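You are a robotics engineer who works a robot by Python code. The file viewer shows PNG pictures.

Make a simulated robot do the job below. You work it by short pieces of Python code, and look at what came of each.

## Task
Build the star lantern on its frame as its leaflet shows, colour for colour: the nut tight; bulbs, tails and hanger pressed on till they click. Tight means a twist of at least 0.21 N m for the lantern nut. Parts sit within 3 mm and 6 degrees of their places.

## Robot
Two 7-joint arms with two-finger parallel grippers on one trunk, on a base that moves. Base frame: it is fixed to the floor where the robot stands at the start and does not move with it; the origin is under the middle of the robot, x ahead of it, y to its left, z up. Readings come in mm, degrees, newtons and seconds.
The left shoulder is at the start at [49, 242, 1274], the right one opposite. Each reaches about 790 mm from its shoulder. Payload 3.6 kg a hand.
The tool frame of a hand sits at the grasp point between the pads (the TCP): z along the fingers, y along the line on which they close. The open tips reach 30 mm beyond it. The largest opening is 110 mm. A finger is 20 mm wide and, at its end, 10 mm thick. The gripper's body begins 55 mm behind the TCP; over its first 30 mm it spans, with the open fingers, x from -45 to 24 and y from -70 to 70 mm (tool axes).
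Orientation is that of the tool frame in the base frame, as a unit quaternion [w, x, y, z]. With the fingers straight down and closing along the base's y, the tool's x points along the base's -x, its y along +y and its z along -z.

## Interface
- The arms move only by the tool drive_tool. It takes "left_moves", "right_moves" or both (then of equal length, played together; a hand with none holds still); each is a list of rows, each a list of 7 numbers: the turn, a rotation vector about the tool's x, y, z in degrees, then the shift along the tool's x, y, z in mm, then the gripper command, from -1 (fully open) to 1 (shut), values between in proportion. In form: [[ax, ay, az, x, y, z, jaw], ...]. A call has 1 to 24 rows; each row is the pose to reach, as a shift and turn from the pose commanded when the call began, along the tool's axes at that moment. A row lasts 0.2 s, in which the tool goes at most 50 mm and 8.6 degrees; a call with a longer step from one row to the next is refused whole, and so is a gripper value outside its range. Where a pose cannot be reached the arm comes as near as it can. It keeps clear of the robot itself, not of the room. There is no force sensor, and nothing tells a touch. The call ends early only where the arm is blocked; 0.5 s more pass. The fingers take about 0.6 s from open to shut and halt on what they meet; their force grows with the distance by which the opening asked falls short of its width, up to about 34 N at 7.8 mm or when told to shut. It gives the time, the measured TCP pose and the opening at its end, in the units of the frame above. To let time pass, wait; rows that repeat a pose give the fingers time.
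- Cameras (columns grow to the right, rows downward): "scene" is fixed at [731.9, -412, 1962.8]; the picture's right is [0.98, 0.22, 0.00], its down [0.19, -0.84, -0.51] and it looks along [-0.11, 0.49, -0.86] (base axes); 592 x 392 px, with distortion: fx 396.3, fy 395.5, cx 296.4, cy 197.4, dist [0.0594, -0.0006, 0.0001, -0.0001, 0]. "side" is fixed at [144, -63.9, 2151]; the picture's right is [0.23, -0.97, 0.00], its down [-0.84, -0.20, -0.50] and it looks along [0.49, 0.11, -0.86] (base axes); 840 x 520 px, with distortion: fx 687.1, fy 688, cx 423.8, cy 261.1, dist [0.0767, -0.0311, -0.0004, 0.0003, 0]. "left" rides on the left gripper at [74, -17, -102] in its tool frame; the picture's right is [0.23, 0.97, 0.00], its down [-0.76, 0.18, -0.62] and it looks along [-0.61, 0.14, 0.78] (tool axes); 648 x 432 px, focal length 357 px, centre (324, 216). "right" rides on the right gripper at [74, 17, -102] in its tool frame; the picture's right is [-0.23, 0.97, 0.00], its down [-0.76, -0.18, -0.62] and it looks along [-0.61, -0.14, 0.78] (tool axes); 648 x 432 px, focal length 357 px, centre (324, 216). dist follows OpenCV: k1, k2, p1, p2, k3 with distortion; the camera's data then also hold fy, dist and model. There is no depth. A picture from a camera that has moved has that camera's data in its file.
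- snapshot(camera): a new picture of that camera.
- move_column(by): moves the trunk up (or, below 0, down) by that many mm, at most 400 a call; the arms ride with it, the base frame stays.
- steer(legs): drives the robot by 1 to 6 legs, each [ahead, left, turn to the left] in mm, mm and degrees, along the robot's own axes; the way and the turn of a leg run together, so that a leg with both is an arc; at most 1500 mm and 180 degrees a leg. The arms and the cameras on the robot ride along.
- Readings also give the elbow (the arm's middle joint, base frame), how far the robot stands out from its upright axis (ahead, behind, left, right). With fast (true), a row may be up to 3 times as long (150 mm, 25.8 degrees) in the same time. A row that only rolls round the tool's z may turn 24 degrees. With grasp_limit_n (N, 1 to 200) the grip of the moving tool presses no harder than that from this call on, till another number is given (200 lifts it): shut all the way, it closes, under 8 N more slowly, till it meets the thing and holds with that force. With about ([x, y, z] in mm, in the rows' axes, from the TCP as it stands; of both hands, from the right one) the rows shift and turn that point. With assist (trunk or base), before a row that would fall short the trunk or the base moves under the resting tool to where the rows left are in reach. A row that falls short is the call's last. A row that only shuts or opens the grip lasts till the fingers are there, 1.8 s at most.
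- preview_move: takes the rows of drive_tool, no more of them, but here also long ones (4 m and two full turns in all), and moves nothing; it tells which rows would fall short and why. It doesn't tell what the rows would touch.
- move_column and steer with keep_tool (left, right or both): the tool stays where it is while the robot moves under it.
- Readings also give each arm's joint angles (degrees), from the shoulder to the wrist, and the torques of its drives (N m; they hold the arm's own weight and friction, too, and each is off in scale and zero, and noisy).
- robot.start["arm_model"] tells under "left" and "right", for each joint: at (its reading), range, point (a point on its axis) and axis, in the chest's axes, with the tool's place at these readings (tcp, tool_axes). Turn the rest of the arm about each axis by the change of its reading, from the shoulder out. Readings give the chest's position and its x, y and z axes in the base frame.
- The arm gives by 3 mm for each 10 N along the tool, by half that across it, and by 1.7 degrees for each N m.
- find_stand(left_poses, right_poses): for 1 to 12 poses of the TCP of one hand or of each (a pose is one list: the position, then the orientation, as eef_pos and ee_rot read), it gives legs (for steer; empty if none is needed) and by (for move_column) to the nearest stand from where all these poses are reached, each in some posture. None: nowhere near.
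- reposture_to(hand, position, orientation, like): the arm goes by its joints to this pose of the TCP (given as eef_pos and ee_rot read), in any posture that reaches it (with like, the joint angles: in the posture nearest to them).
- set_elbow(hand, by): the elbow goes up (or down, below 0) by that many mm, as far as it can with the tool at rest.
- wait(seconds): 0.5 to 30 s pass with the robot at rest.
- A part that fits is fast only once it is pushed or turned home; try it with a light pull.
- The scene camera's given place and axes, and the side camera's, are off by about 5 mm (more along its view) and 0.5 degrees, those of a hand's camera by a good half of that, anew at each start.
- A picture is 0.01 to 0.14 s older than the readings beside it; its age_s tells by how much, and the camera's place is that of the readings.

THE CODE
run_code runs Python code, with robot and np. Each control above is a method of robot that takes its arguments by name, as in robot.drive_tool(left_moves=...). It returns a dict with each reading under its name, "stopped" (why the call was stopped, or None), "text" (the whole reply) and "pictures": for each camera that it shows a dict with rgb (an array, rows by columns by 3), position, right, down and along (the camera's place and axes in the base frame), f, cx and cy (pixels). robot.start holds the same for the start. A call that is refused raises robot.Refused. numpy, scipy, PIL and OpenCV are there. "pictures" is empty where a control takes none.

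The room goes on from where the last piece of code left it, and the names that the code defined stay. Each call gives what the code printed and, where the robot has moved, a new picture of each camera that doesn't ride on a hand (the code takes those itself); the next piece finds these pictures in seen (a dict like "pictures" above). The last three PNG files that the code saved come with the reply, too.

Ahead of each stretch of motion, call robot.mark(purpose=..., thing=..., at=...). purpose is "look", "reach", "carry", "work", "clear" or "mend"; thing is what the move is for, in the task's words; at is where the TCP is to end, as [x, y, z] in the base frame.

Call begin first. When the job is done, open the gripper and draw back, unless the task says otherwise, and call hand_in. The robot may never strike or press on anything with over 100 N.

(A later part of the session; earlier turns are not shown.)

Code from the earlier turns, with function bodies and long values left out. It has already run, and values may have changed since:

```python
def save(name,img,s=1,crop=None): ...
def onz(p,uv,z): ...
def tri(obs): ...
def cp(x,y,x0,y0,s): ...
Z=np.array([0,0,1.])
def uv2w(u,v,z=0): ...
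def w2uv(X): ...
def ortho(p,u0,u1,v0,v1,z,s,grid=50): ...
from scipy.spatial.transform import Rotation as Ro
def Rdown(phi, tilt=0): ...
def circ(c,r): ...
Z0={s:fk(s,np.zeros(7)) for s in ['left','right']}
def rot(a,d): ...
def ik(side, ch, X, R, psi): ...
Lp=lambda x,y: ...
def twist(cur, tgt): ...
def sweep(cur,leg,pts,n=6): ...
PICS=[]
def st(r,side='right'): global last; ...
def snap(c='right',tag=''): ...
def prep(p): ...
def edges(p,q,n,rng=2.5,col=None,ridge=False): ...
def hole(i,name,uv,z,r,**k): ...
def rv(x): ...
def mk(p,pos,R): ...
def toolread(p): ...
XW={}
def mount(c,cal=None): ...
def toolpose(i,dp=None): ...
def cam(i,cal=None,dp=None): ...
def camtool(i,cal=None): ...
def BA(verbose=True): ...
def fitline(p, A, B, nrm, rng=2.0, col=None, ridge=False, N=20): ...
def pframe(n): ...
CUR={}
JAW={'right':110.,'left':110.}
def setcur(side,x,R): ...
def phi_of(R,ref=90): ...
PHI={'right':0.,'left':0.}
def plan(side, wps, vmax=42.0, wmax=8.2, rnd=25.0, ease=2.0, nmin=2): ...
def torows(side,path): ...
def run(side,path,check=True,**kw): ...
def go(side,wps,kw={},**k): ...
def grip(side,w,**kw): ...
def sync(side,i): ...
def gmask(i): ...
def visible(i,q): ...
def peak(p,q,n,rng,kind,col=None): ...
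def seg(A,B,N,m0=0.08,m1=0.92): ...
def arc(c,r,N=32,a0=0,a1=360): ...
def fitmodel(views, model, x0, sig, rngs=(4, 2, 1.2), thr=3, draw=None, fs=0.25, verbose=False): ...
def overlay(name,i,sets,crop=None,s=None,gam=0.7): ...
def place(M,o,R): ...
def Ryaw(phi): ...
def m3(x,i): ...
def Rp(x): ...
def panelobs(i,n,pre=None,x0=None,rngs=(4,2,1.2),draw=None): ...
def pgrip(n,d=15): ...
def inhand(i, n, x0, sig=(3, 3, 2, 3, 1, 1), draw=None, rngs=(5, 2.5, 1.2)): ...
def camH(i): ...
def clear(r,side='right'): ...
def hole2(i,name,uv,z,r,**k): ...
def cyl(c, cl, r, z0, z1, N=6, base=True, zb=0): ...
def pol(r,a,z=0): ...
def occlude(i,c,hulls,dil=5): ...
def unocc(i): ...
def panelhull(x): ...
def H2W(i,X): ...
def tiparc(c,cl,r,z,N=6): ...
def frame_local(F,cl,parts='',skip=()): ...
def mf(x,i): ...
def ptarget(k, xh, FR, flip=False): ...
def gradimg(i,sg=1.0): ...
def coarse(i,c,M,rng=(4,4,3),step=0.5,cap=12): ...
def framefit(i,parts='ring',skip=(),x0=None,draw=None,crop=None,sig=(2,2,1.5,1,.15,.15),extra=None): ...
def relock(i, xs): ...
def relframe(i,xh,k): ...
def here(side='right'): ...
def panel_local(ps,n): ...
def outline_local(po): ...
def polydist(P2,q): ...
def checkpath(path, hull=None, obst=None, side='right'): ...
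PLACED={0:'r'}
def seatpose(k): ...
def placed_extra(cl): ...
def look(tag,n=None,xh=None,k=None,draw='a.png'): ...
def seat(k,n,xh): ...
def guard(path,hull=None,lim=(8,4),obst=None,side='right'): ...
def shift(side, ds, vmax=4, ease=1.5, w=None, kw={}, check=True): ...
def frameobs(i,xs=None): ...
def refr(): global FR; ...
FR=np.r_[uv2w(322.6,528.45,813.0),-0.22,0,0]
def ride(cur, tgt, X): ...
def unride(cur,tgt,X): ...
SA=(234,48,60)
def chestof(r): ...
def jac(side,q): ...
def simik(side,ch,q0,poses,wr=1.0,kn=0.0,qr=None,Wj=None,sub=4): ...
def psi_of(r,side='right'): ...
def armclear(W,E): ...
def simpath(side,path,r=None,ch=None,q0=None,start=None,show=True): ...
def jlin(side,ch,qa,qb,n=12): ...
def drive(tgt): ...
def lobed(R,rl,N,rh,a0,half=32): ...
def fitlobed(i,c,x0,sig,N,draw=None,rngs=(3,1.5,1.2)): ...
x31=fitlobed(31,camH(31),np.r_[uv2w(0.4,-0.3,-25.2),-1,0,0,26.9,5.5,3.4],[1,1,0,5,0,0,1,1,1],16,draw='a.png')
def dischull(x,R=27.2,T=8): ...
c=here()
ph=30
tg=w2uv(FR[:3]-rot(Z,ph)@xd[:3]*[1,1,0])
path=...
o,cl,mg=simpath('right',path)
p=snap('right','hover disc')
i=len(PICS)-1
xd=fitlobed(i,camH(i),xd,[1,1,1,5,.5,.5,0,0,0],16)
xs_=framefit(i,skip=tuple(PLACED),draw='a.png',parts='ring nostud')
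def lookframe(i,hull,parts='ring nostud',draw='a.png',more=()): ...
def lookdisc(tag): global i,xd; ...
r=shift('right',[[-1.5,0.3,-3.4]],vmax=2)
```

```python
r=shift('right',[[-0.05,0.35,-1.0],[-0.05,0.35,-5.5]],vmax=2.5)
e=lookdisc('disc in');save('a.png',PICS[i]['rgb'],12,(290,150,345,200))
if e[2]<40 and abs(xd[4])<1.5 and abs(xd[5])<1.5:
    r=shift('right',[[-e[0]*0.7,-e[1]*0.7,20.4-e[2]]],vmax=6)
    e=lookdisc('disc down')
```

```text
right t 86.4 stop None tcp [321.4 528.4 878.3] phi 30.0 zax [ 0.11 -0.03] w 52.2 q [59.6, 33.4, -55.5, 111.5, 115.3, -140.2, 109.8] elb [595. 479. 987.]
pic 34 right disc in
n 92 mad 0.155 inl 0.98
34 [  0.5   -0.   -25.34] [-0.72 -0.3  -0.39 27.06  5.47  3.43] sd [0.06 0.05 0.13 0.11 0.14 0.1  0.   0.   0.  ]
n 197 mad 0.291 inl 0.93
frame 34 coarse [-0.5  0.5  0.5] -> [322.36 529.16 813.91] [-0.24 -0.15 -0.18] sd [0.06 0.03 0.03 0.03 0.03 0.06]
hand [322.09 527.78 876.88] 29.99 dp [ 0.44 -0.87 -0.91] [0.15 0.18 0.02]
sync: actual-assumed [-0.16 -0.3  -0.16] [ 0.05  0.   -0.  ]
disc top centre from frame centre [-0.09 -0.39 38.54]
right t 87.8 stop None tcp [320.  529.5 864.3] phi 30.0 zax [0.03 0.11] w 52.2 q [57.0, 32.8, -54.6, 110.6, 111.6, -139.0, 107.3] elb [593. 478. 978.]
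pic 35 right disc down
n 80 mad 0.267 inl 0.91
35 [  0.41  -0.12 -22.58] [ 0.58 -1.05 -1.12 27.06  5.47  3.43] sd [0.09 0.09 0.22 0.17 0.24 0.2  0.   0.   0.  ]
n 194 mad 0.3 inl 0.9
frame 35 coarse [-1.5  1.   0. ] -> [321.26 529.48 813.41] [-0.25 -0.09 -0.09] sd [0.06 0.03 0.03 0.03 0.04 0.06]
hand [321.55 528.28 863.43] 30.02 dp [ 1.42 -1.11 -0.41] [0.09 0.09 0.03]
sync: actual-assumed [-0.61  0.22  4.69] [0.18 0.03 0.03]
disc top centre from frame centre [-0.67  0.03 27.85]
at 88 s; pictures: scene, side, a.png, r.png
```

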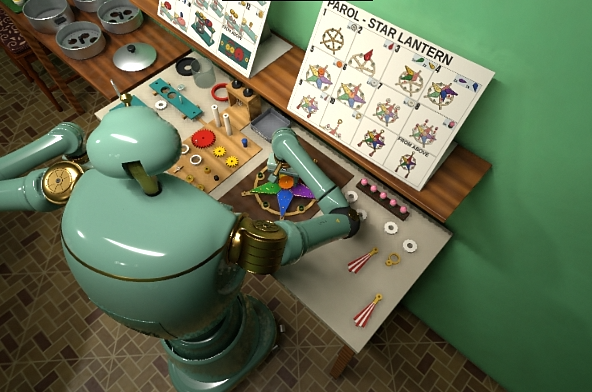

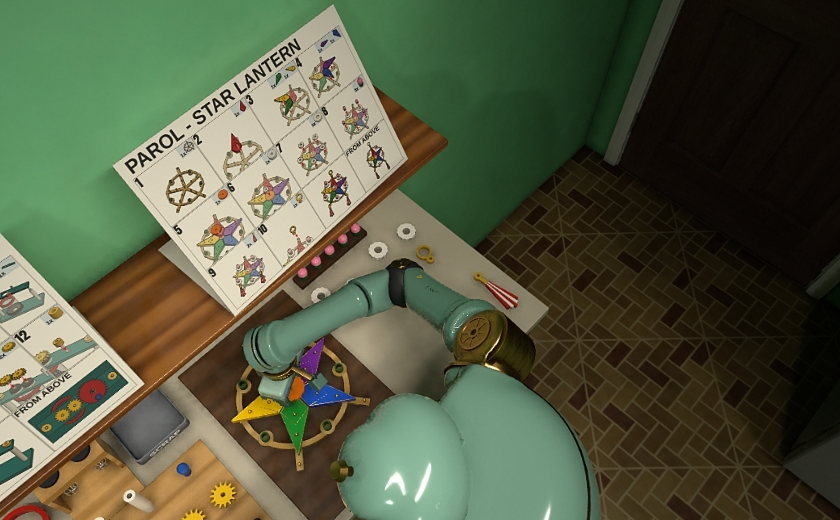

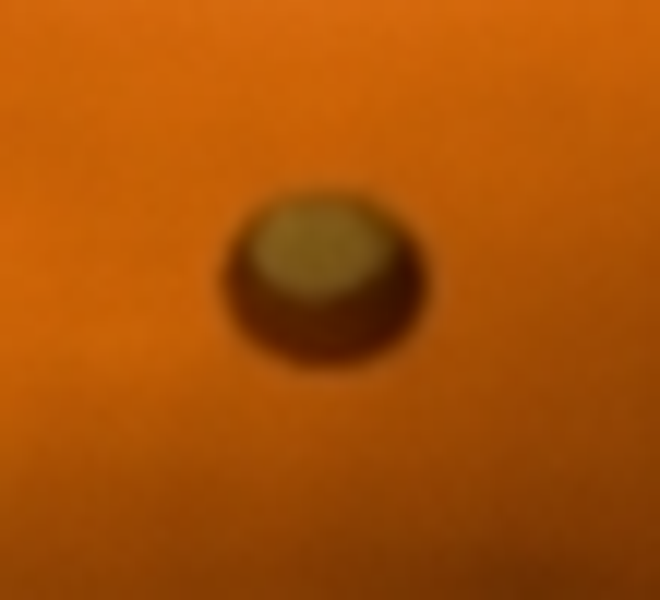

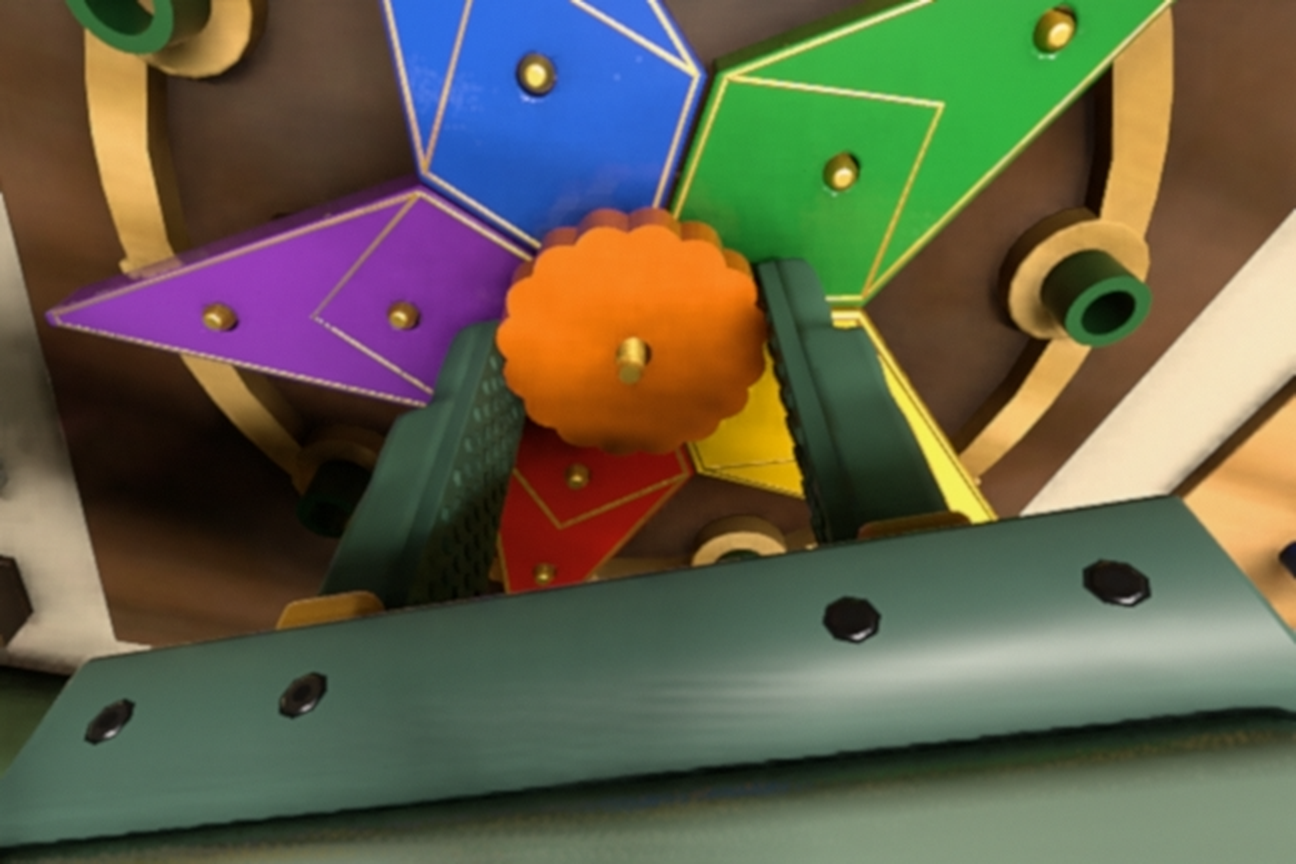

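```python
save('a.png',PICS[14]['rgb'],16,(495,120,570,195))
x_,R_=CUR['right'];setcur('right',x_-4.7*Z,R_)
robot.mark(purpose='mend',thing='orange centre disc',at=uv2w(322.3,528.3,857).round().tolist())
r=shift('right',[[0.8,0,5.2],[0.8,0,-1.7]],vmax=2.5)
e=lookdisc('disc down 2')
```

```text
right t 89.3 stop None tcp [321.5 529.9 857.7] phi 30.0 zax [ 0.11 -0.03] w 52.1 q [55.5, 32.1, -53.4, 110.4, 111.0, -140.0, 107.1] elb [594. 471. 970.]
pic 36 right disc down 2
n 94 mad 0.288 inl 0.81
36 [  0.47  -0.15 -22.34] [ 0.61 -1.01 -1.46 27.06  5.47  3.43] sd [0.09 0.08 0.21 0.17 0.23 0.17 0.   0.   0.  ]
n 196 mad 0.302 inl 0.89
frame 36 coarse [0. 1. 0.] -> [322.54 529.51 813.22] [-0.27 -0.02 -0.08] sd [0.05 0.03 0.02 0.03 0.04 0.05]
hand [321.9  528.33 857.52] 30.02 dp [ 0.13 -1.08 -0.22] [0.02 0.08 0.05]
sync: actual-assumed [-0.45  0.05  0.49] [-0.28 -0.07 -0.  ]
disc top centre from frame centre [-0.23 -0.03 22.18]
at 89 s; pictures: scene, side, a.png, r.png
```

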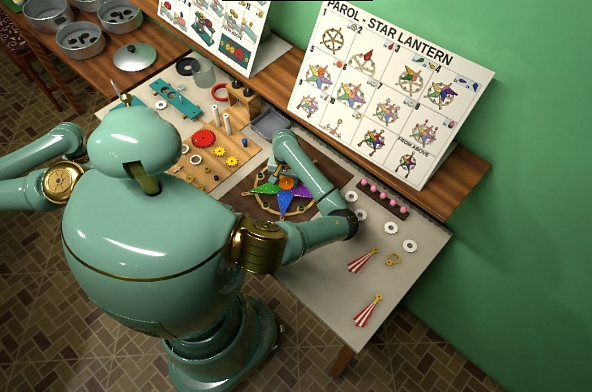

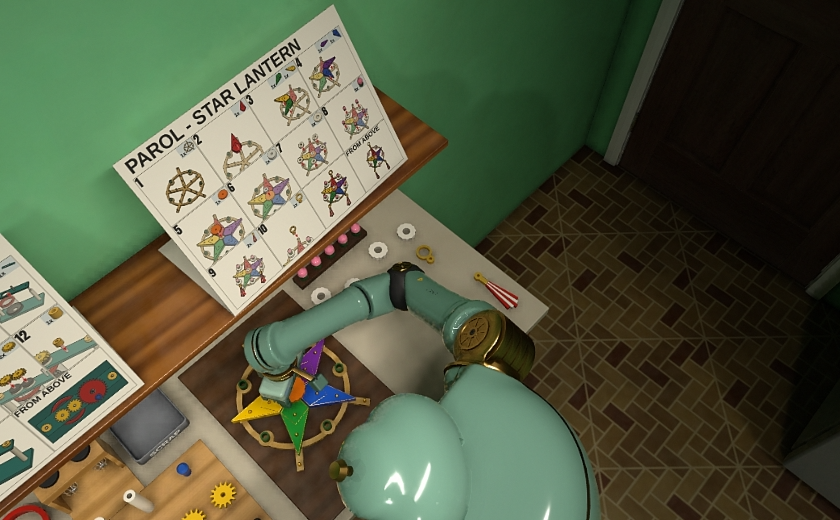

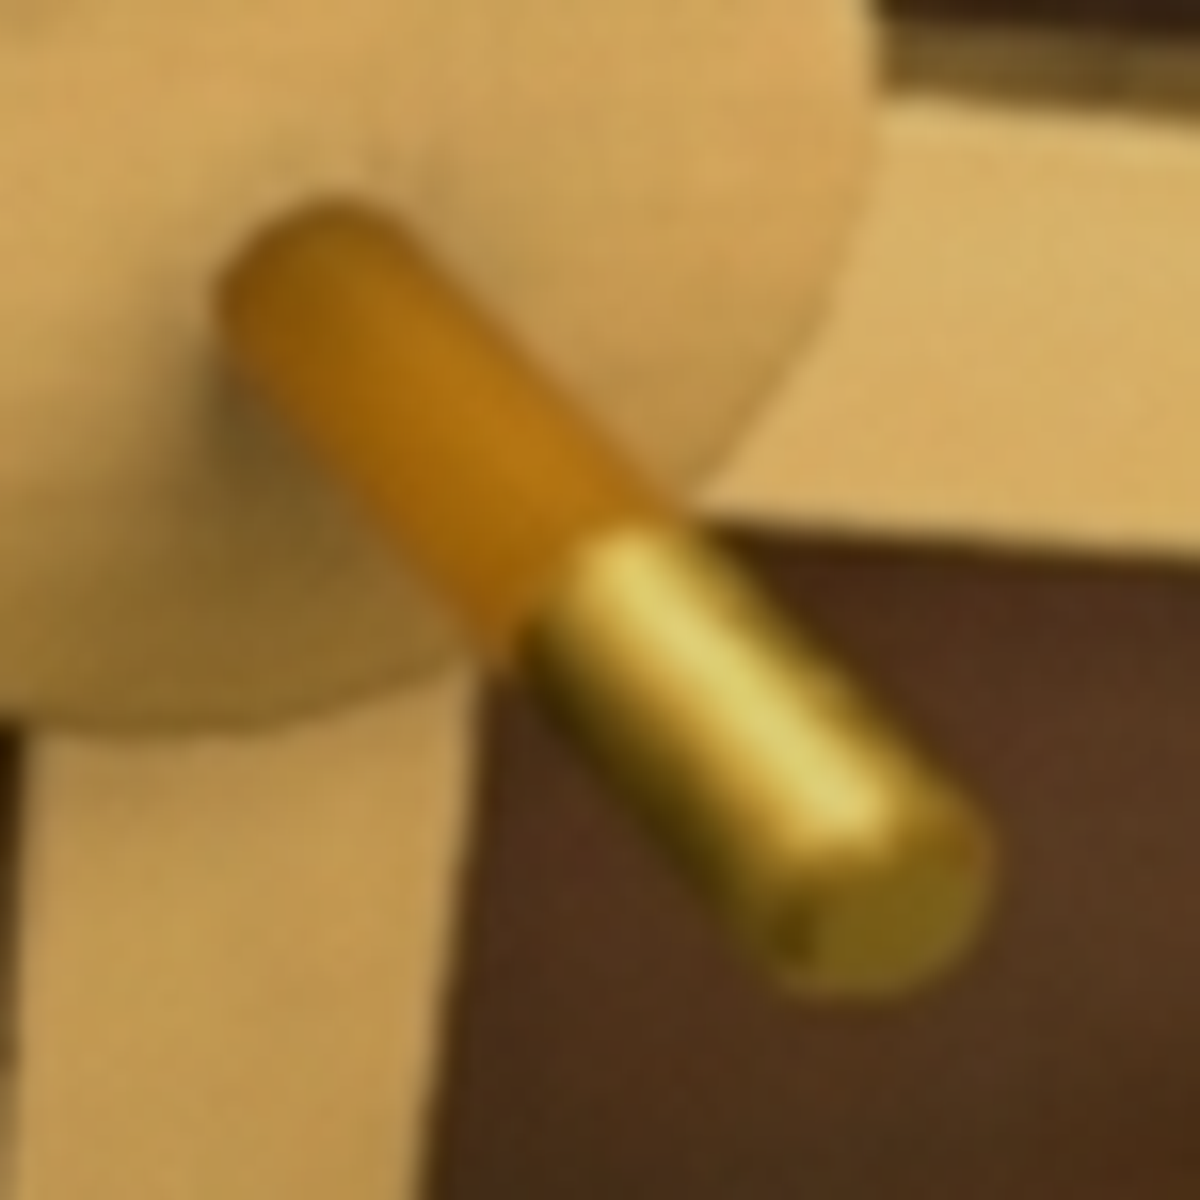

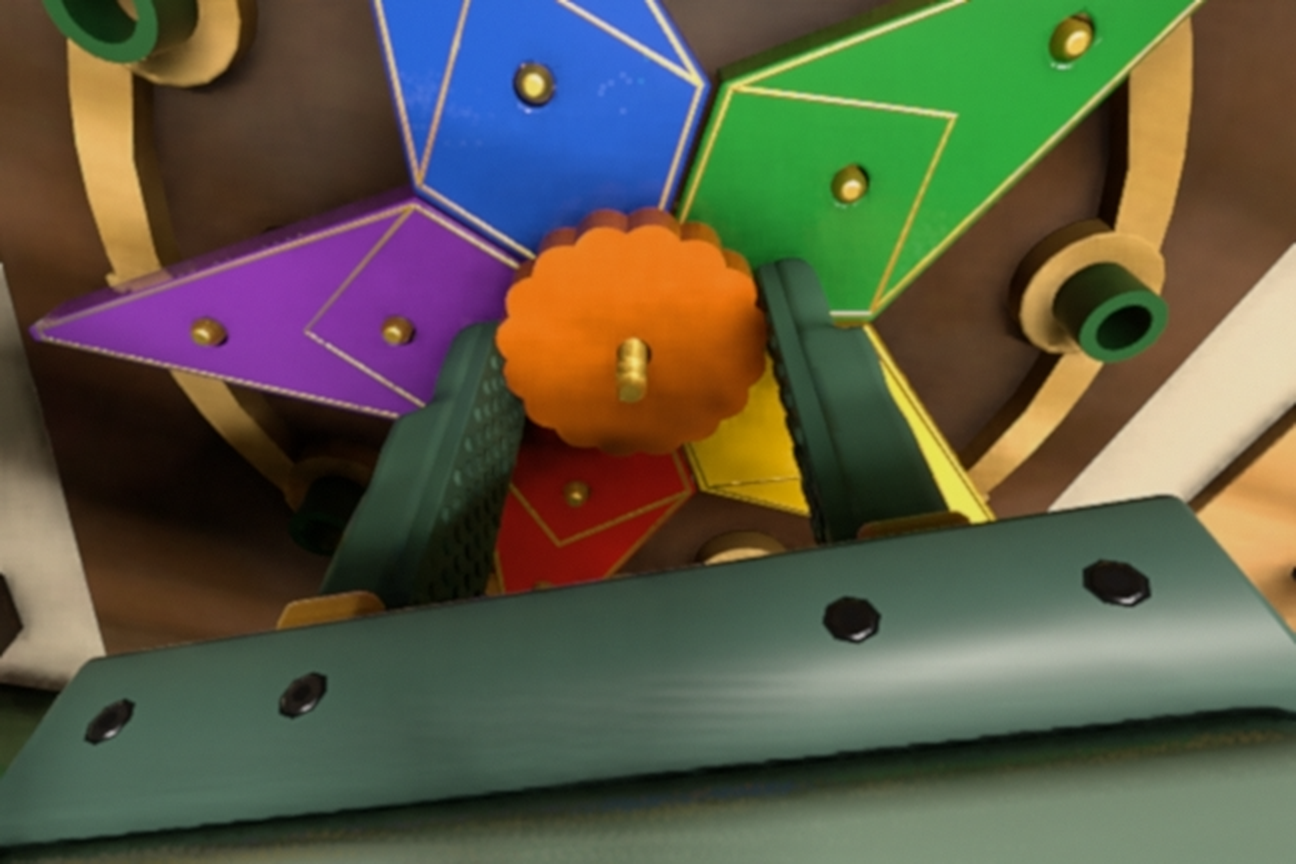

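```python
p=snap('scene','left area');ISC2=len(PICS)-1
save('a.png',ortho(cam(2),-460,-100,300,790,805,3,grid=20))
for n,uv,z in[('nut',cp(497,468,110,20,7),809),('jar bottom',cp(668,425,110,20,7),797),('jar top',cp(640,318,110,20,7),890),('pin base',cp(503,582,110,20,7),822),('pin top',cp(489,536,110,20,7),860)]:
    print(n,w2uv(onz(cam(2),uv,z)[0]).round(1))
print(w2uv(onz(cam(1),Lp(1018,396),815)[0]).round(1),w2uv(onz(cam(1),Lp(1150,586),938.6)[0]).round(1))
print('plate front top',[w2uv(tri([(cam(1),Lp(*a)),(cam(2),cp(*b,110,20,7))])[0]).round(1) for a,b in[((497,497),(567,688)),((922,570),(273,457))]])
```

```text
pic 37 scene left area
nut [-324.5  593.3  809. ]
jar bottom [-290.5  690.4  797. ]
jar top [-275.4  681.7  890. ]
pin base [-240.4  532.4  822. ]
pin top [-236.3  531.8  860. ]
[-398.9  381.3  815. ] [-393.2  377.1  938.6]
plate front top [array([-153.8,  504.8,  821.2]), array([-405.9,  504.1,  825. ])]
at 89 s; pictures: a.png
```

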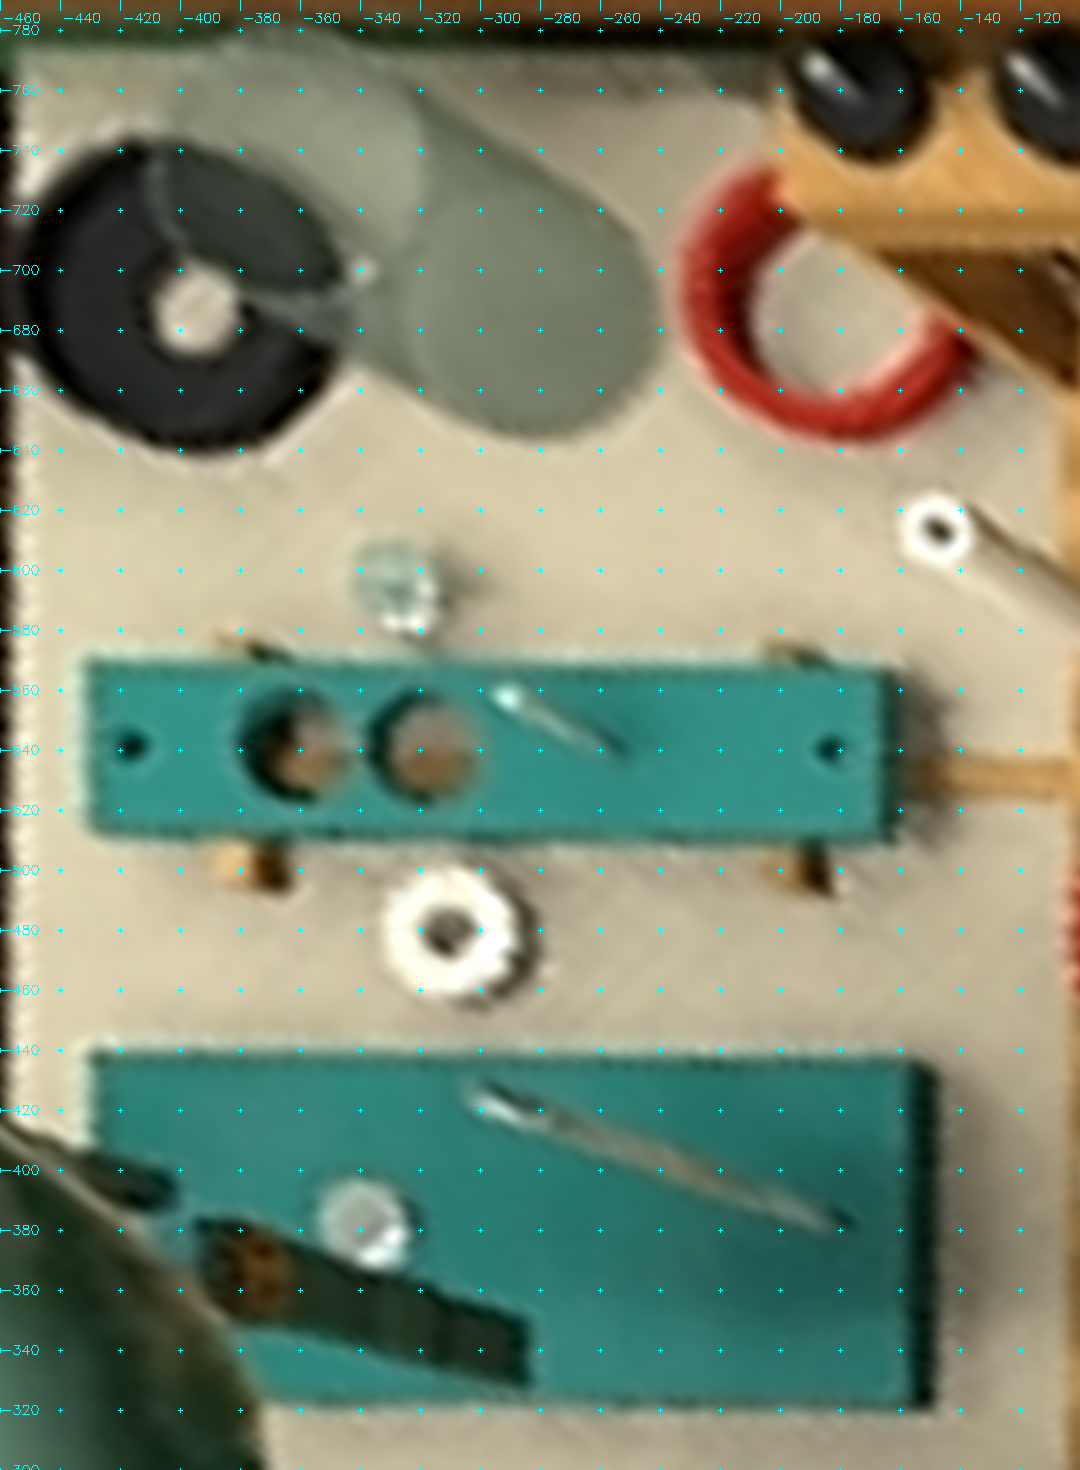

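```python
robot.mark(purpose='clear',thing='orange centre disc',at=uv2w(540,580,866).round().tolist())
c=here()
r=robot.drive_tool(right_moves=[[0,0,0,0,0,1.0,1],[0,0,0,0,0,1.0,1-64/55]],grasp_limit_n=15);st(r);JAW['right']=64;setcur('right',CUR['right'][0]-Z,CUR['right'][1])
path=guard(plan('right',[(c[0],c[1],887,30,64),(380,520,884,28,64),(450,545,868,24,62),(540,580,866,20,60)],vmax=32,rnd=10,ease=2.5),lim=(7,3))
o,cl,mg=simpath('right',path);assert cl>7 and mg>3
r=run('right',path);print(clear(r))
p=snap('right','park');save('r.png',p['rgb'],2)
cur=last['robot x, y, heading'];sweep(cur,twist(cur,SA),[last['right_eef_pos'],last['left_eef_pos'],last['left_elbow']],4)
```

```text
right t 90.0 stop None tcp [321.1 528.4 857.6] phi 30.0 zax [0.03 0.11] w 64.1 q [55.3, 32.3, -53.4, 110.5, 110.9, -139.9, 107.0] elb [596. 468. 969.]
rows 11 min shelf 12.7 min obstacle 10.8 at row 3.0
shelf clearance wrist/forearm/elbow [13. 34. 98.] joint margins [96. 56. 92. 23. 46. 23. 61.] elbow z min 974 end [  30.   64.  -24.  115.  110. -123.   79.] [ 763.  399. 1023.]
right t 92.6 stop None tcp [540.2 580.3 867.1] phi 19.86 zax [0.04 0.11] w 60.5 q [30.4, 64.0, -23.9, 115.5, 109.5, -122.7, 78.9] elb [ 767.  398. 1025.]
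(np.float64(19.9), np.float64(35.2), np.float64(135.2))
pic 38 right park
[[350.0, 53.0], [540.0, 580.0, 867.0], [-131.0, 112.0, 886.0], [-127.0, -179.0, 1093.0]]
[[321.0, 47.0], [563.0, 553.0, 867.0], [-151.0, 153.0, 886.0], [-176.0, -136.0, 1093.0]]
[[292.0, 45.0], [583.0, 524.0, 867.0], [-168.0, 197.0, 886.0], [-221.0, -89.0, 1093.0]]
[[263.0, 45.0], [599.0, 493.0, 867.0], [-179.0, 242.0, 886.0], [-261.0, -37.0, 1093.0]]
[[234.0, 48.0], [613.0, 461.0, 867.0], [-187.0, 288.0, 886.0], [-295.0, 18.0, 1093.0]]
at 93 s; pictures: scene, side, r.png
```

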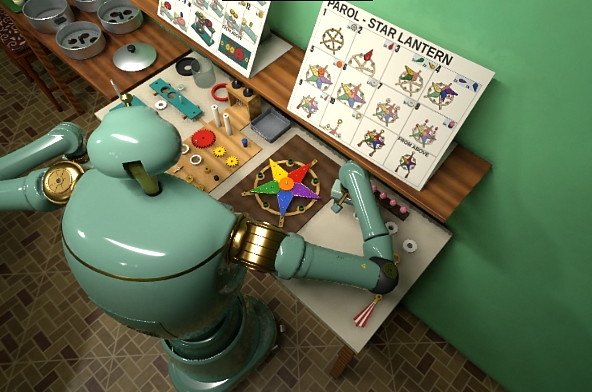

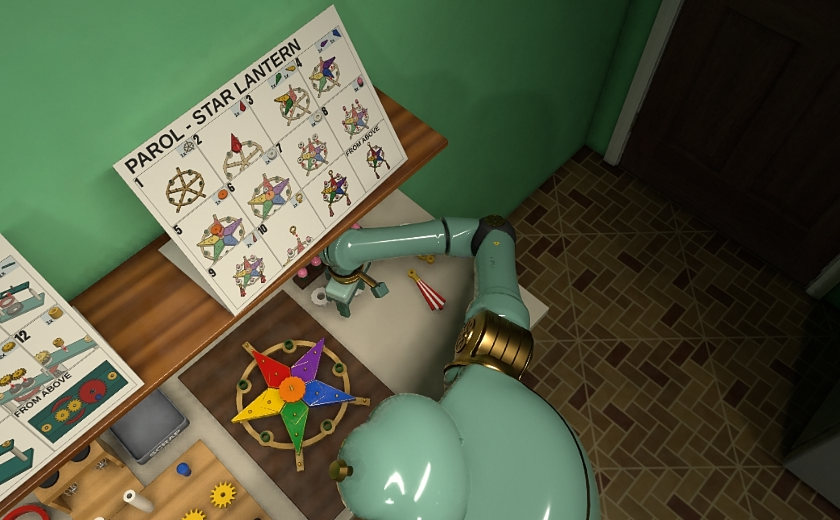

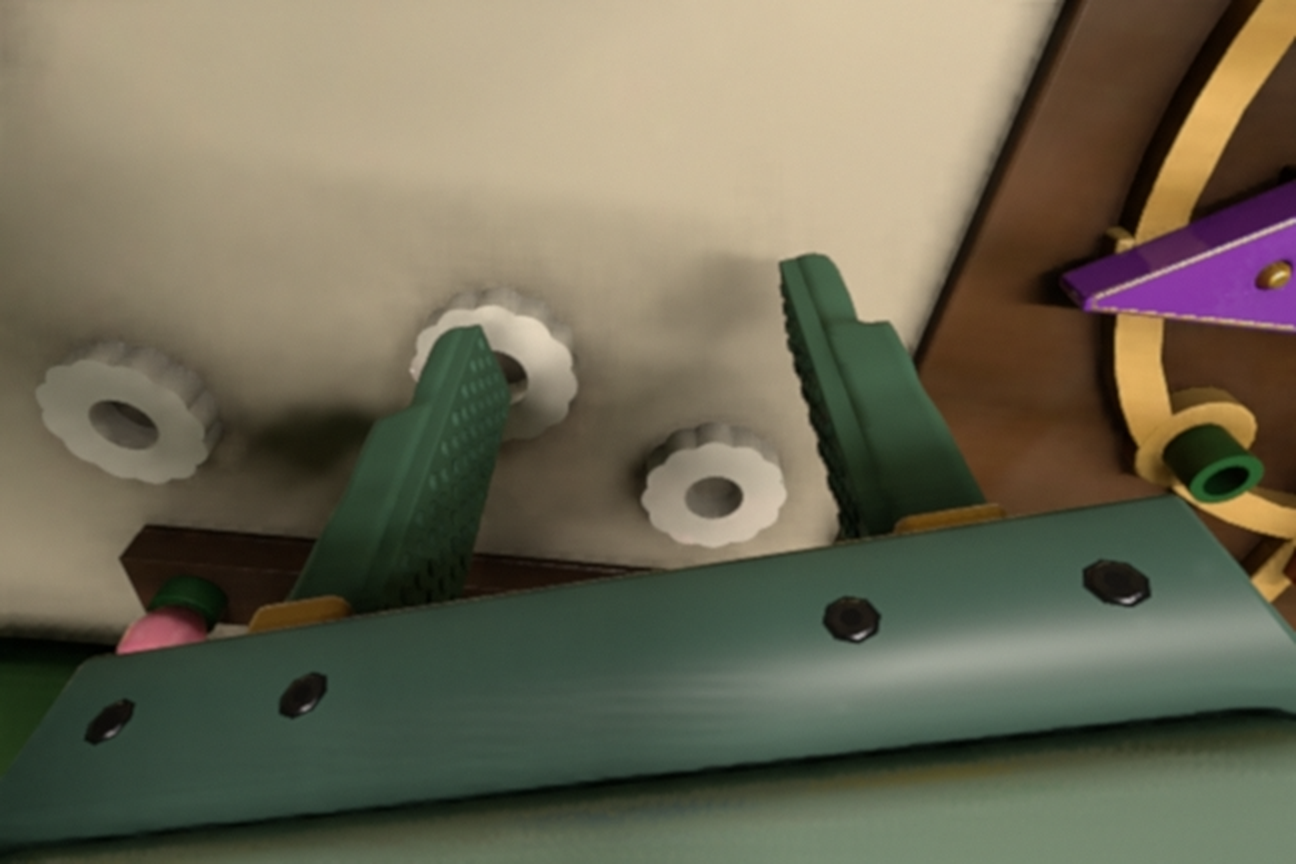

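```python
OB={'post1':(-169,378,4,940),'post2':(-398,379,4,940),'bpin':(-240,533,3,864),'jar':(-278,683,42,892),'sp1':(-60,560,9,908),'sp2':(-1,560,9,908),'stand':(-45,690,65,935),'knob':(78,560,9,842),'gpin':(-60,452,4,835),'stud':(322.6,528.45,3,849)}
for k,u_ in enumerate(np.arange(-400,-160,20)): OB[f'plate{k}']=(u_,533.5,29,824)
def boxpts(x0,x1,y0,y1,z0,z1,s=8):
    g=np.array(np.meshgrid(*[np.linspace(a,b,max(2,int(abs(b-a)/s)+1)) for a,b in((x0,x1),(y0,y1),(z0,z1))])).reshape(3,-1).T;return g
def handpts(side,w):
    s=1 if side=='right' else -1;h=w/2;P_=[boxpts(-45,24,-max(62,h+15),max(62,h+15),-85,-55),boxpts(-45,45,-62,62,-140,-85,12),boxpts(55,100,17*s-22,17*s+22,-128,-82)]
    for q in(-1,1): P_+=[boxpts(-10,10,q*h,q*(h+10),12,30,5),boxpts(-11,11,q*h,q*(h+16),-55,12)]
    return np.vstack(P_)
def fullcheck(side,path,r=None,ch=None,q0=None,hull=None,w=None,ob=None):
    r=r or last;ch=ch or chestof(r);o,cl,mg=simpath(side,path,r,ch,q0);Sh=w2uv(ch[0]+ch[1]@Z0[side][2][1]);best={}
    xs=[CUR[side]]+[(a[0],a[1]) for a in path]
    for k,(a,(q,E)) in enumerate(zip(path,o)):
      for f in(0.33,0.66,1):
        x=xs[k][0]*(1-f)+a[0]*f;R=xs[k][1]@Ro.from_rotvec(Ro.from_matrix(xs[k][1].T@a[1]).as_rotvec()*f).as_matrix()
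        W=w2uv(x-190*R[:,2]);hp=handpts(side,a[2] or w or last[side+'_grip_width'])
        if hull is not None: hp=np.vstack([hp,hull@Rdown(0)])
        sets={'hand':(w2uv(x+hp@R.T),0),'fore':(np.linspace(W,E,25),40),'elbow':(E[None],56),'upper':(np.linspace(Sh,E,25),50)}
        for n,(u_,v_,r_,zt) in (ob or OB).items():
            for m,(X,rr) in sets.items():
                d=(np.hypot(np.maximum(np.hypot(X[:,0]-u_,X[:,1]-v_)-r_,0),np.maximum(X[:,2]-zt,0))-rr).min()
                if d<best.get(n,(1e9,))[0]: best[n]=(round(d,1),m,k)
    srt=sorted(best.items(),key=lambda a:a[1][0]);print('rows',len(path),[(n,float(b[0]),b[1],b[2]) for n,b in srt[:6]])
    return o,min(cl,srt[0][1][0]),mg
cur=last['robot x, y, heading'];chn=chestof(last)
for ST in[(234,48,60),(215,52,56)]:
    chL=(ride(cur,ST,chn[0]),rot(Z,ST[2]-cur[2])@chn[1]);keep=(CUR['left'],PHI['left'],JAW['left'])
    setcur('left',ride(cur,ST,CUR['left'][0]),rot(Z,ST[2]-cur[2])@CUR['left'][1]);PHI['left']=0;c=here('left');print(ST,c.round())
    p1=plan('left',[(-282,300,886,0,60),(-290,470,880,-8,50),(-324,592,862,-18,44),(-324,592,830,-18,44)],vmax=36)
    o,cl,mg=fullcheck('left',p1,ch=chL);setcur('left',p1[-1][0],p1[-1][1]);JAW['left']=30
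    p2=plan('left',[(-324,590,868,-18,30),(-300,485,888,0,30),(250,485,890,55,30),(322.6,528.5,886,65,30)],vmax=40)
    o,cl,mg=fullcheck('left',p2,ch=chL,q0=o[-1][0])
    CUR['left'],PHI['left'],JAW['left']=keep
```

```text
(234, 48, 60) [-187.  288.  886.]
shelf clearance wrist/forearm/elbow [ 20.  23. 165.] joint margins [-13.  19.  88.   3.  24.  54. 112.] elbow z min 1083 end [-79. 128.  51.  47. 140. -75. -10.] [-242.  340. 1136.]
rows 14 [('plate5', 4.8, 'hand', 12), ('plate6', 7.6, 'hand', 12), ('plate4', 9.4, 'hand', 11), ('plate3', 11.3, 'hand', 11), ('plate7', 11.6, 'hand', 11), ('plate2', 11.7, 'hand', 11)]
shelf clearance wrist/forearm/elbow [10. 19. 97.] joint margins [-11. -47.  94.  27.  24.  82.  17.] elbow z min 1143 end [-65. 194.  53.  71. 140. -70. 155.] [  89.  423. 1210.]
rows 22 [('plate5', 6.9, 'hand', 1), ('stud', 7.9, 'hand', 20), ('plate4', 10.5, 'hand', 1), ('plate6', 12.8, 'hand', 1), ('jar', 14.0, 'hand', 0), ('plate3', 15.4, 'hand', 2)]
(215, 52, 56) [-188.  320.  886.]
shelf clearance wrist/forearm/elbow [ 20.  22. 165.] joint margins [ -7.  28.  85.   2.  30.  52. 112.] elbow z min 1077 end [-73. 119.  46.  59. 134. -71.  -4.] [-272.  340. 1153.]
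rows 14 [('plate5', 5.0, 'hand', 12), ('plate6', 7.8, 'hand', 12), ('plate4', 9.3, 'hand', 11), ('post1', 10.6, 'hand', 0), ('plate3', 11.5, 'hand', 11), ('plate7', 11.5, 'hand', 11)]
shelf clearance wrist/forearm/elbow [10. 17. 78.] joint margins [ -5. -43.  91.  22.  28.  74.  11.] elbow z min 1152 end [-66. 190.  56.  73. 136. -71. 161.] [  79.  443. 1207.]
rows 22 [('plate5', 6.9, 'hand', 1), ('stud', 7.9, 'hand', 20), ('plate4', 10.5, 'hand', 1), ('plate6', 12.8, 'hand', 1), ('jar', 14.0, 'hand', 0), ('plate3', 15.4, 'hand', 2)]
at 93 s; pictures: none, as the robot has not moved
```

```python
ST=(234,48,60);chL=(ride(cur,ST,chn[0]),rot(Z,ST[2]-cur[2])@chn[1]);keep=(CUR['left'],PHI['left'],JAW['left'])
print('psi now',psi_of(last,'left'))
for st0,psis in[((-187,288,886),(60,70,80)),((-284,320,886),(55,65,75,85))]:
  for psi in psis:
    s=[a for a in ik('left',chL,uv2w(*st0),Rdown(0),psi) if a[0][5]<0 and a[0][1]<90]
    if not s: continue
    s=s[0];print('---',st0,psi,s[0].round(),w2uv(s[2]).round())
    setcur('left',uv2w(*st0),Rdown(0));PHI['left']=0;JAW['left']=110
    p1=plan('left',([(-282,300,886,0,60)] if st0[0]>-200 else [])+[(-290,470,880,-8,50),(-324,592,862,-18,44),(-324,592,830,-18,44)],vmax=36)
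    o,cl,mg=fullcheck('left',p1,ch=chL,q0=s[0],ob={k:OB[k] for k in('post1','post2')});setcur('left',p1[-1][0],p1[-1][1]);JAW['left']=30
    p2=plan('left',[(-324,590,868,-18,30),(-300,485,888,0,30),(250,485,890,55,30),(322.6,528.5,886,65,30)],vmax=40)
    o,cl,mg=fullcheck('left',p2,ch=chL,q0=o[-1][0],ob={k:OB[k] for k in('post1','post2','sp1','sp2')})
CUR['left'],PHI['left'],JAW['left']=keep
```

```text
psi now 87.04389007324248
--- (-187, 288, 886) 60 [ -27.   45.   41.  142.  124. -149.   78.] [-244.   23.  975.]
shelf clearance wrist/forearm/elbow [ 20.  44. 201.] joint margins [39. 57. 99.  3. 37.  5. 95.] elbow z min 956 end [  57.   35.    2.   47.   65. -124.   -0.] [-191.  336. 1000.]
rows 14 [('post1', 16.9, 'elbow', 11), ('post2', 43.9, 'hand', 6)]
shelf clearance wrist/forearm/elbow [ 10.  35. 140.] joint margins [ 93.  13.  80.  26.  42.  -7. -15.] elbow z min 954 end [  70.  -10.  -63.   71.  100. -135.  183.] [  71.  400. 1014.]
rows 22 [('post1', -0.9, 'elbow', 14), ('sp1', 35.8, 'hand', 9), ('sp2', 36.0, 'hand', 11), ('post2', 84.8, 'hand', 4)]
--- (-187, 288, 886) 70 [ -37.   52.   44.  142.  115. -131.   70.] [-267.   16. 1016.]
shelf clearance wrist/forearm/elbow [ 20.  42. 205.] joint margins [ 29.  66.  97.   3.  47.  29. 104.] elbow z min 1007 end [  58.   43.  -18.   47.   81. -117.    3.] [-217.  323. 1017.]
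rows 14 [('post1', 35.3, 'hand', 2), ('post2', 43.9, 'hand', 6)]
shelf clearance wrist/forearm/elbow [ 10.  33. 123.] joint margins [ 94.  15.  75.  26.  46.  27. -12.] elbow z min 1005 end [  74.   -8.  -69.   71.  103. -129.  181.] [  63.  410. 1029.]
rows 22 [('post1', 12.0, 'elbow', 14), ('sp1', 35.8, 'hand', 9), ('sp2', 36.0, 'hand', 11), ('post2', 84.8, 'hand', 4)]
--- (-187, 288, 886) 80 [ -48.   58.   50.  142.  109. -117.   65.] [-286.   16. 1060.]
shelf clearance wrist/forearm/elbow [ 20.  21. 159.] joint margins [-10.  17.  92.   3.  17.  45. 109.] elbow z min 1051 end [-76. 130.  41.  47. 147. -71. -13.] [-237.  346. 1146.]
rows 14 [('post1', 35.3, 'hand', 2), ('post2', 43.9, 'hand', 6)]
shelf clearance wrist/forearm/elbow [ 10.  17. 120.] joint margins [ -8. -52. 103.  26.  13.  91.  25.] elbow z min 1153 end [-60. 199.  44.  71. 151. -62. 147.] [ 110.  409. 1233.]
rows 22 [('post1', 30.9, 'hand', 7), ('sp1', 35.8, 'hand', 9), ('sp2', 36.0, 'hand', 11), ('post2', 84.8, 'hand', 4)]
--- (-284, 320, 886) 55 [ -19.   47.   45.  122.  124. -152.   62.] [-252.   52.  971.]
shelf clearance wrist/forearm/elbow [ 20.  44. 202.] joint margins [ 49.  60. 103.  23.  40.  11. 110.] elbow z min 963 end [  57.   37.   -0.   47.   67. -123.    0.] [-195.  333. 1002.]
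rows 11 [('post1', 21.9, 'elbow', 10), ('post2', 42.0, 'hand', 0)]
shelf clearance wrist/forearm/elbow [ 10.  35. 138.] joint margins [ 93.  13.  79.  26.  43.  -1. -15.] elbow z min 958 end [  71.  -10.  -64.   71.  101. -134.  183.] [  70.  401. 1015.]
rows 22 [('post1', 0.0, 'elbow', 14), ('sp1', 35.8, 'hand', 9), ('sp2', 36.0, 'hand', 11), ('post2', 84.8, 'hand', 4)]
--- (-284, 320, 886) 65 [ -29.   53.   47.  122.  117. -135.   53.] [-271.   39. 1008.]
shelf clearance wrist/forearm/elbow [ 20.  42. 205.] joint margins [ 39.  66. 101.  23.  47.  30. 119.] elbow z min 1009 end [  58.   43.  -17.   47.   80. -117.    3.] [-216.  323. 1017.]
rows 11 [('post2', 42.0, 'hand', 0), ('post1', 43.0, 'hand', 0)]
shelf clearance wrist/forearm/elbow [ 10.  33. 123.] joint margins [ 94.  15.  75.  26.  46.  27. -12.] elbow z min 1005 end [  74.   -8.  -69.   71.  103. -129.  181.] [  63.  410. 1029.]
rows 22 [('post1', 11.7, 'elbow', 14), ('sp1', 35.8, 'hand', 9), ('sp2', 36.0, 'hand', 11), ('post2', 84.8, 'hand', 4)]
--- (-284, 320, 886) 75 [ -40.   59.   52.  122.  113. -121.   47.] [-287.   32. 1047.]
shelf clearance wrist/forearm/elbow [ 20.  20. 157.] joint margins [ -9.  17.  97.  23.  16.  44. 125.] elbow z min 1050 end [-75. 130.  39.  47. 148. -71. -13.] [-235.  348. 1148.]
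rows 11 [('post2', 42.0, 'hand', 0), ('post1', 43.0, 'hand', 0)]
shelf clearance wrist/forearm/elbow [ 10.  17. 126.] joint margins [ -7. -53. 105.  26.  10.  91.  27.] elbow z min 1155 end [-58. 200.  42.  71. 154. -61. 145.] [ 116.  405. 1237.]
rows 22 [('post1', 30.9, 'hand', 7), ('sp1', 35.8, 'hand', 9), ('sp2', 36.0, 'hand', 11), ('post2', 84.8, 'hand', 4)]
--- (-284, 320, 886) 85 [ -55.   63.   59.  122.  111. -108.   43.] [-299.   31. 1088.]
shelf clearance wrist/forearm/elbow [ 20.  24. 166.] joint margins [-14.  19.  89.  23.  25.  57. 129.] elbow z min 1091 end [-80. 128.  52.  47. 139. -75.  -9.] [-243.  339. 1136.]
rows 11 [('post2', 42.0, 'hand', 0), ('post1', 43.0, 'hand', 0)]
shelf clearance wrist/forearm/elbow [10. 19. 95.] joint margins [-12. -47.  93.  26.  25.  81.  16.] elbow z min 1142 end [-66. 194.  54.  71. 139. -71. 156.] [  87.  424. 1208.]
rows 22 [('post1', 30.9, 'hand', 7), ('sp1', 35.8, 'hand', 9), ('sp2', 36.0, 'hand', 11), ('post2', 84.8, 'hand', 4)]
at 93 s; pictures: none, as the robot has not moved
```

```python
robot.mark(purpose='reach',thing='lantern nut',at=uv2w(-324,592,830).round().tolist())
r=robot.set_elbow(hand='left',by=-70);st(r,'left');print(psi_of(r,'left'))
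r=drive(SA)
c=here('left');JAW['left']=110
p1=plan('left',[(-282,c[1]+8,886,0,64),(-290,470,880,-8,50),(-324,592,862,-18,44),(-324,592,830,-18,44)],vmax=36)
o,cl,mg=fullcheck('left',p1)
p=snap('left','A again');save('l.png',p['rgb'],2)
```

```text
left t 93.7 stop None tcp [-131.   112.7  886.1] phi 22.46 zax [ 0.07 -0.15] w 109.7 q [-37.2, 52.4, 44.0, 142.3, 114.4, -130.2, 69.2] elb [ -99. -172. 1022.]
70.86777912947834
right t 95.3 stop None tcp [617.6 460.6 865.3] phi -3.13 zax [0.12 0.2 ] w 60.5 q [30.3, 63.6, -24.0, 115.2, 109.1, -122.6, 78.7] elb [ 755.  206. 1024.]
left t 95.3 stop None tcp [-182.6  289.   886.1] phi -0.16 zax [0. 0.] w 109.7 q [-37.3, 52.5, 44.0, 142.3, 114.4, -130.1, 69.2] elb [-264.   12. 1022.]
base [236.2  46.3] 60.3 chest [ 236.8  112.1 1158. ] [0.088 0.151 0.985] [-271.0, 492.0] [465.0, 296.0, 576.0, 594.0]
shelf clearance wrist/forearm/elbow [ 20.  41. 201.] joint margins [ 29.  67.  96.   3.  47.  30. 105.] elbow z min 1010 end [  59.   44.  -19.   45.   81. -115.    2.] [-213.  325. 1023.]
rows 14 [('plate5', 4.6, 'hand', 12), ('plate6', 7.3, 'hand', 12), ('plate4', 9.5, 'hand', 11), ('plate3', 11.2, 'hand', 11), ('plate2', 11.8, 'hand', 11), ('plate7', 11.8, 'hand', 11)]
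pic 39 left A again
at 95 s; pictures: scene, side, l.png
```

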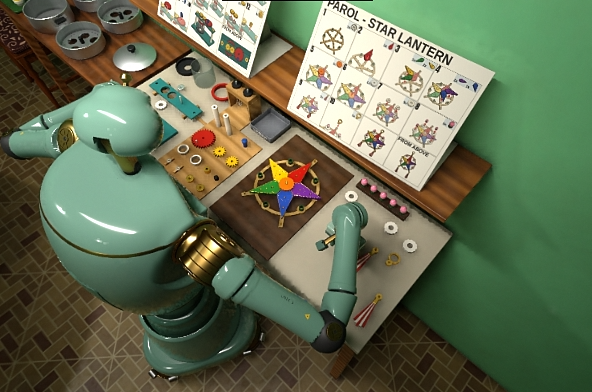

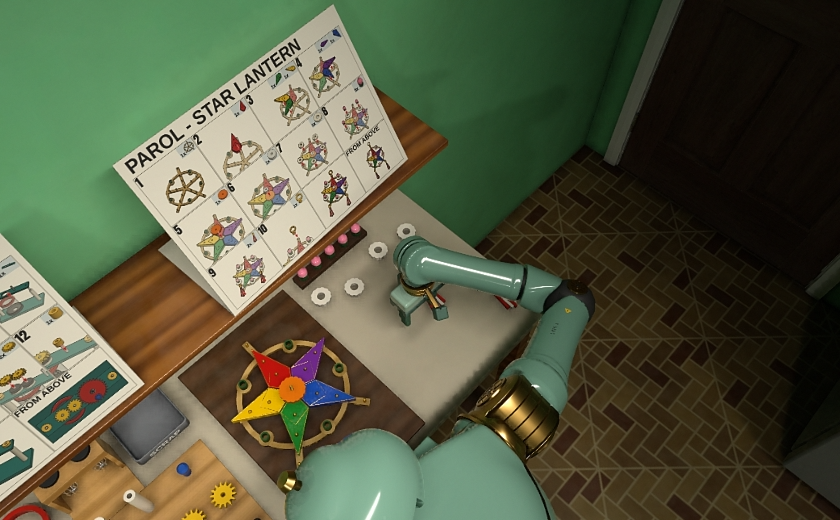

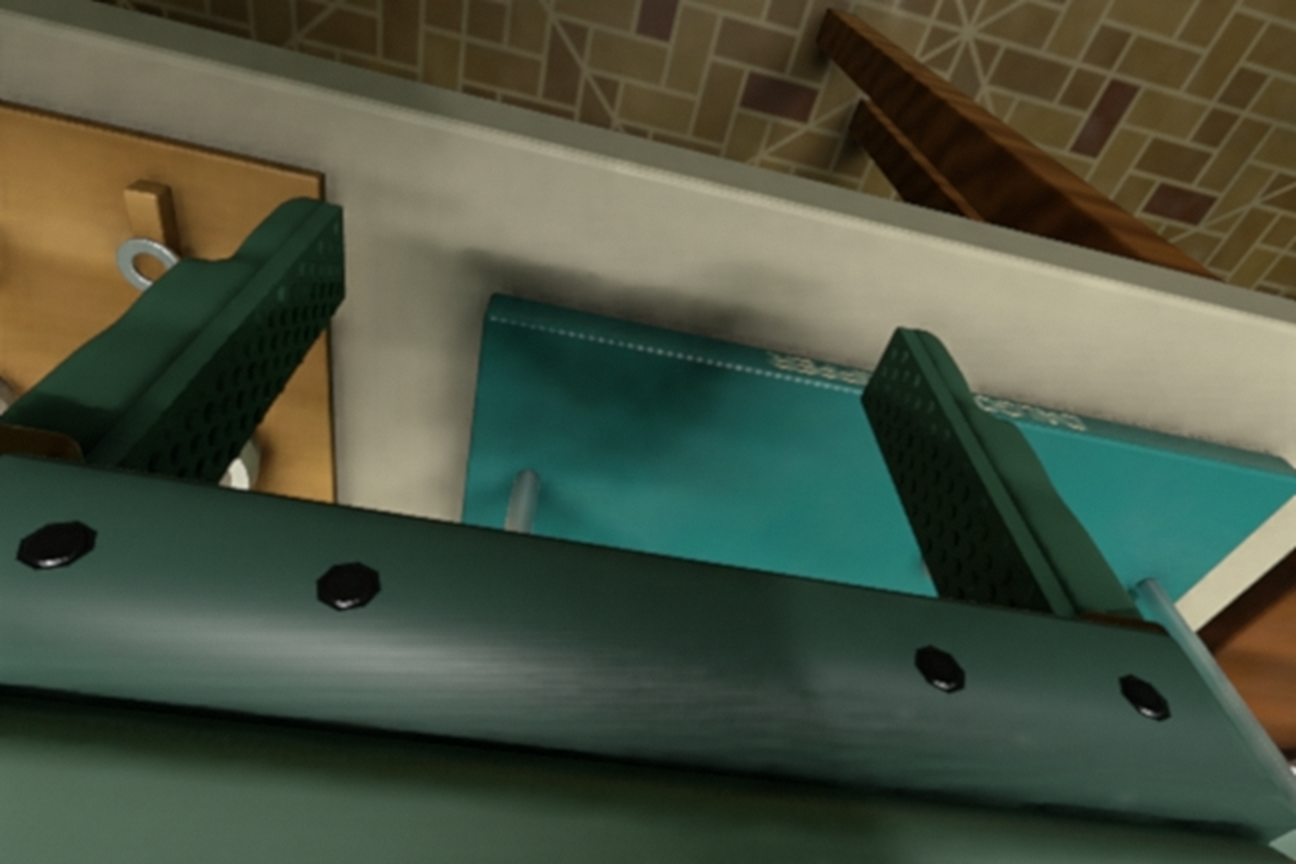

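```python
p1=plan('left',[(-282,c[1]+8,886,0,70),(-288,440,884,-6,58),(-304,515,878,-11,54)],vmax=34)
o,cl,mg=fullcheck('left',p1);assert cl>12
r=run('left',p1);print(clear(r,'left'))
p=snap('left','to nut');save('l.png',p['rgb'],2)
```

```text
shelf clearance wrist/forearm/elbow [ 25.  60. 289.] joint margins [ 29.  73.  96.   3.  47.  30. 104.] elbow z min 1010 end [  37.   60.  -13.   81.  106. -127.   33.] [-272.  231. 1024.]
rows 12 [('bpin', 22.1, 'hand', 11), ('plate2', 24.0, 'hand', 11), ('plate3', 24.0, 'hand', 11), ('plate4', 24.0, 'hand', 11), ('plate5', 24.0, 'hand', 11), ('plate6', 24.0, 'hand', 11)]
left t 98.3 stop None tcp [-304.7  514.1  876.7] phi -10.82 zax [-0.07 -0.09] w 54.8 q [37.3, 59.5, -12.5, 81.0, 105.4, -127.7, 33.1] elb [-274.  227. 1022.]
(np.float64(26.0), np.float64(61.3), np.float64(293.9))
pic 40 left to nut
at 98 s; pictures: scene, side, l.png
```

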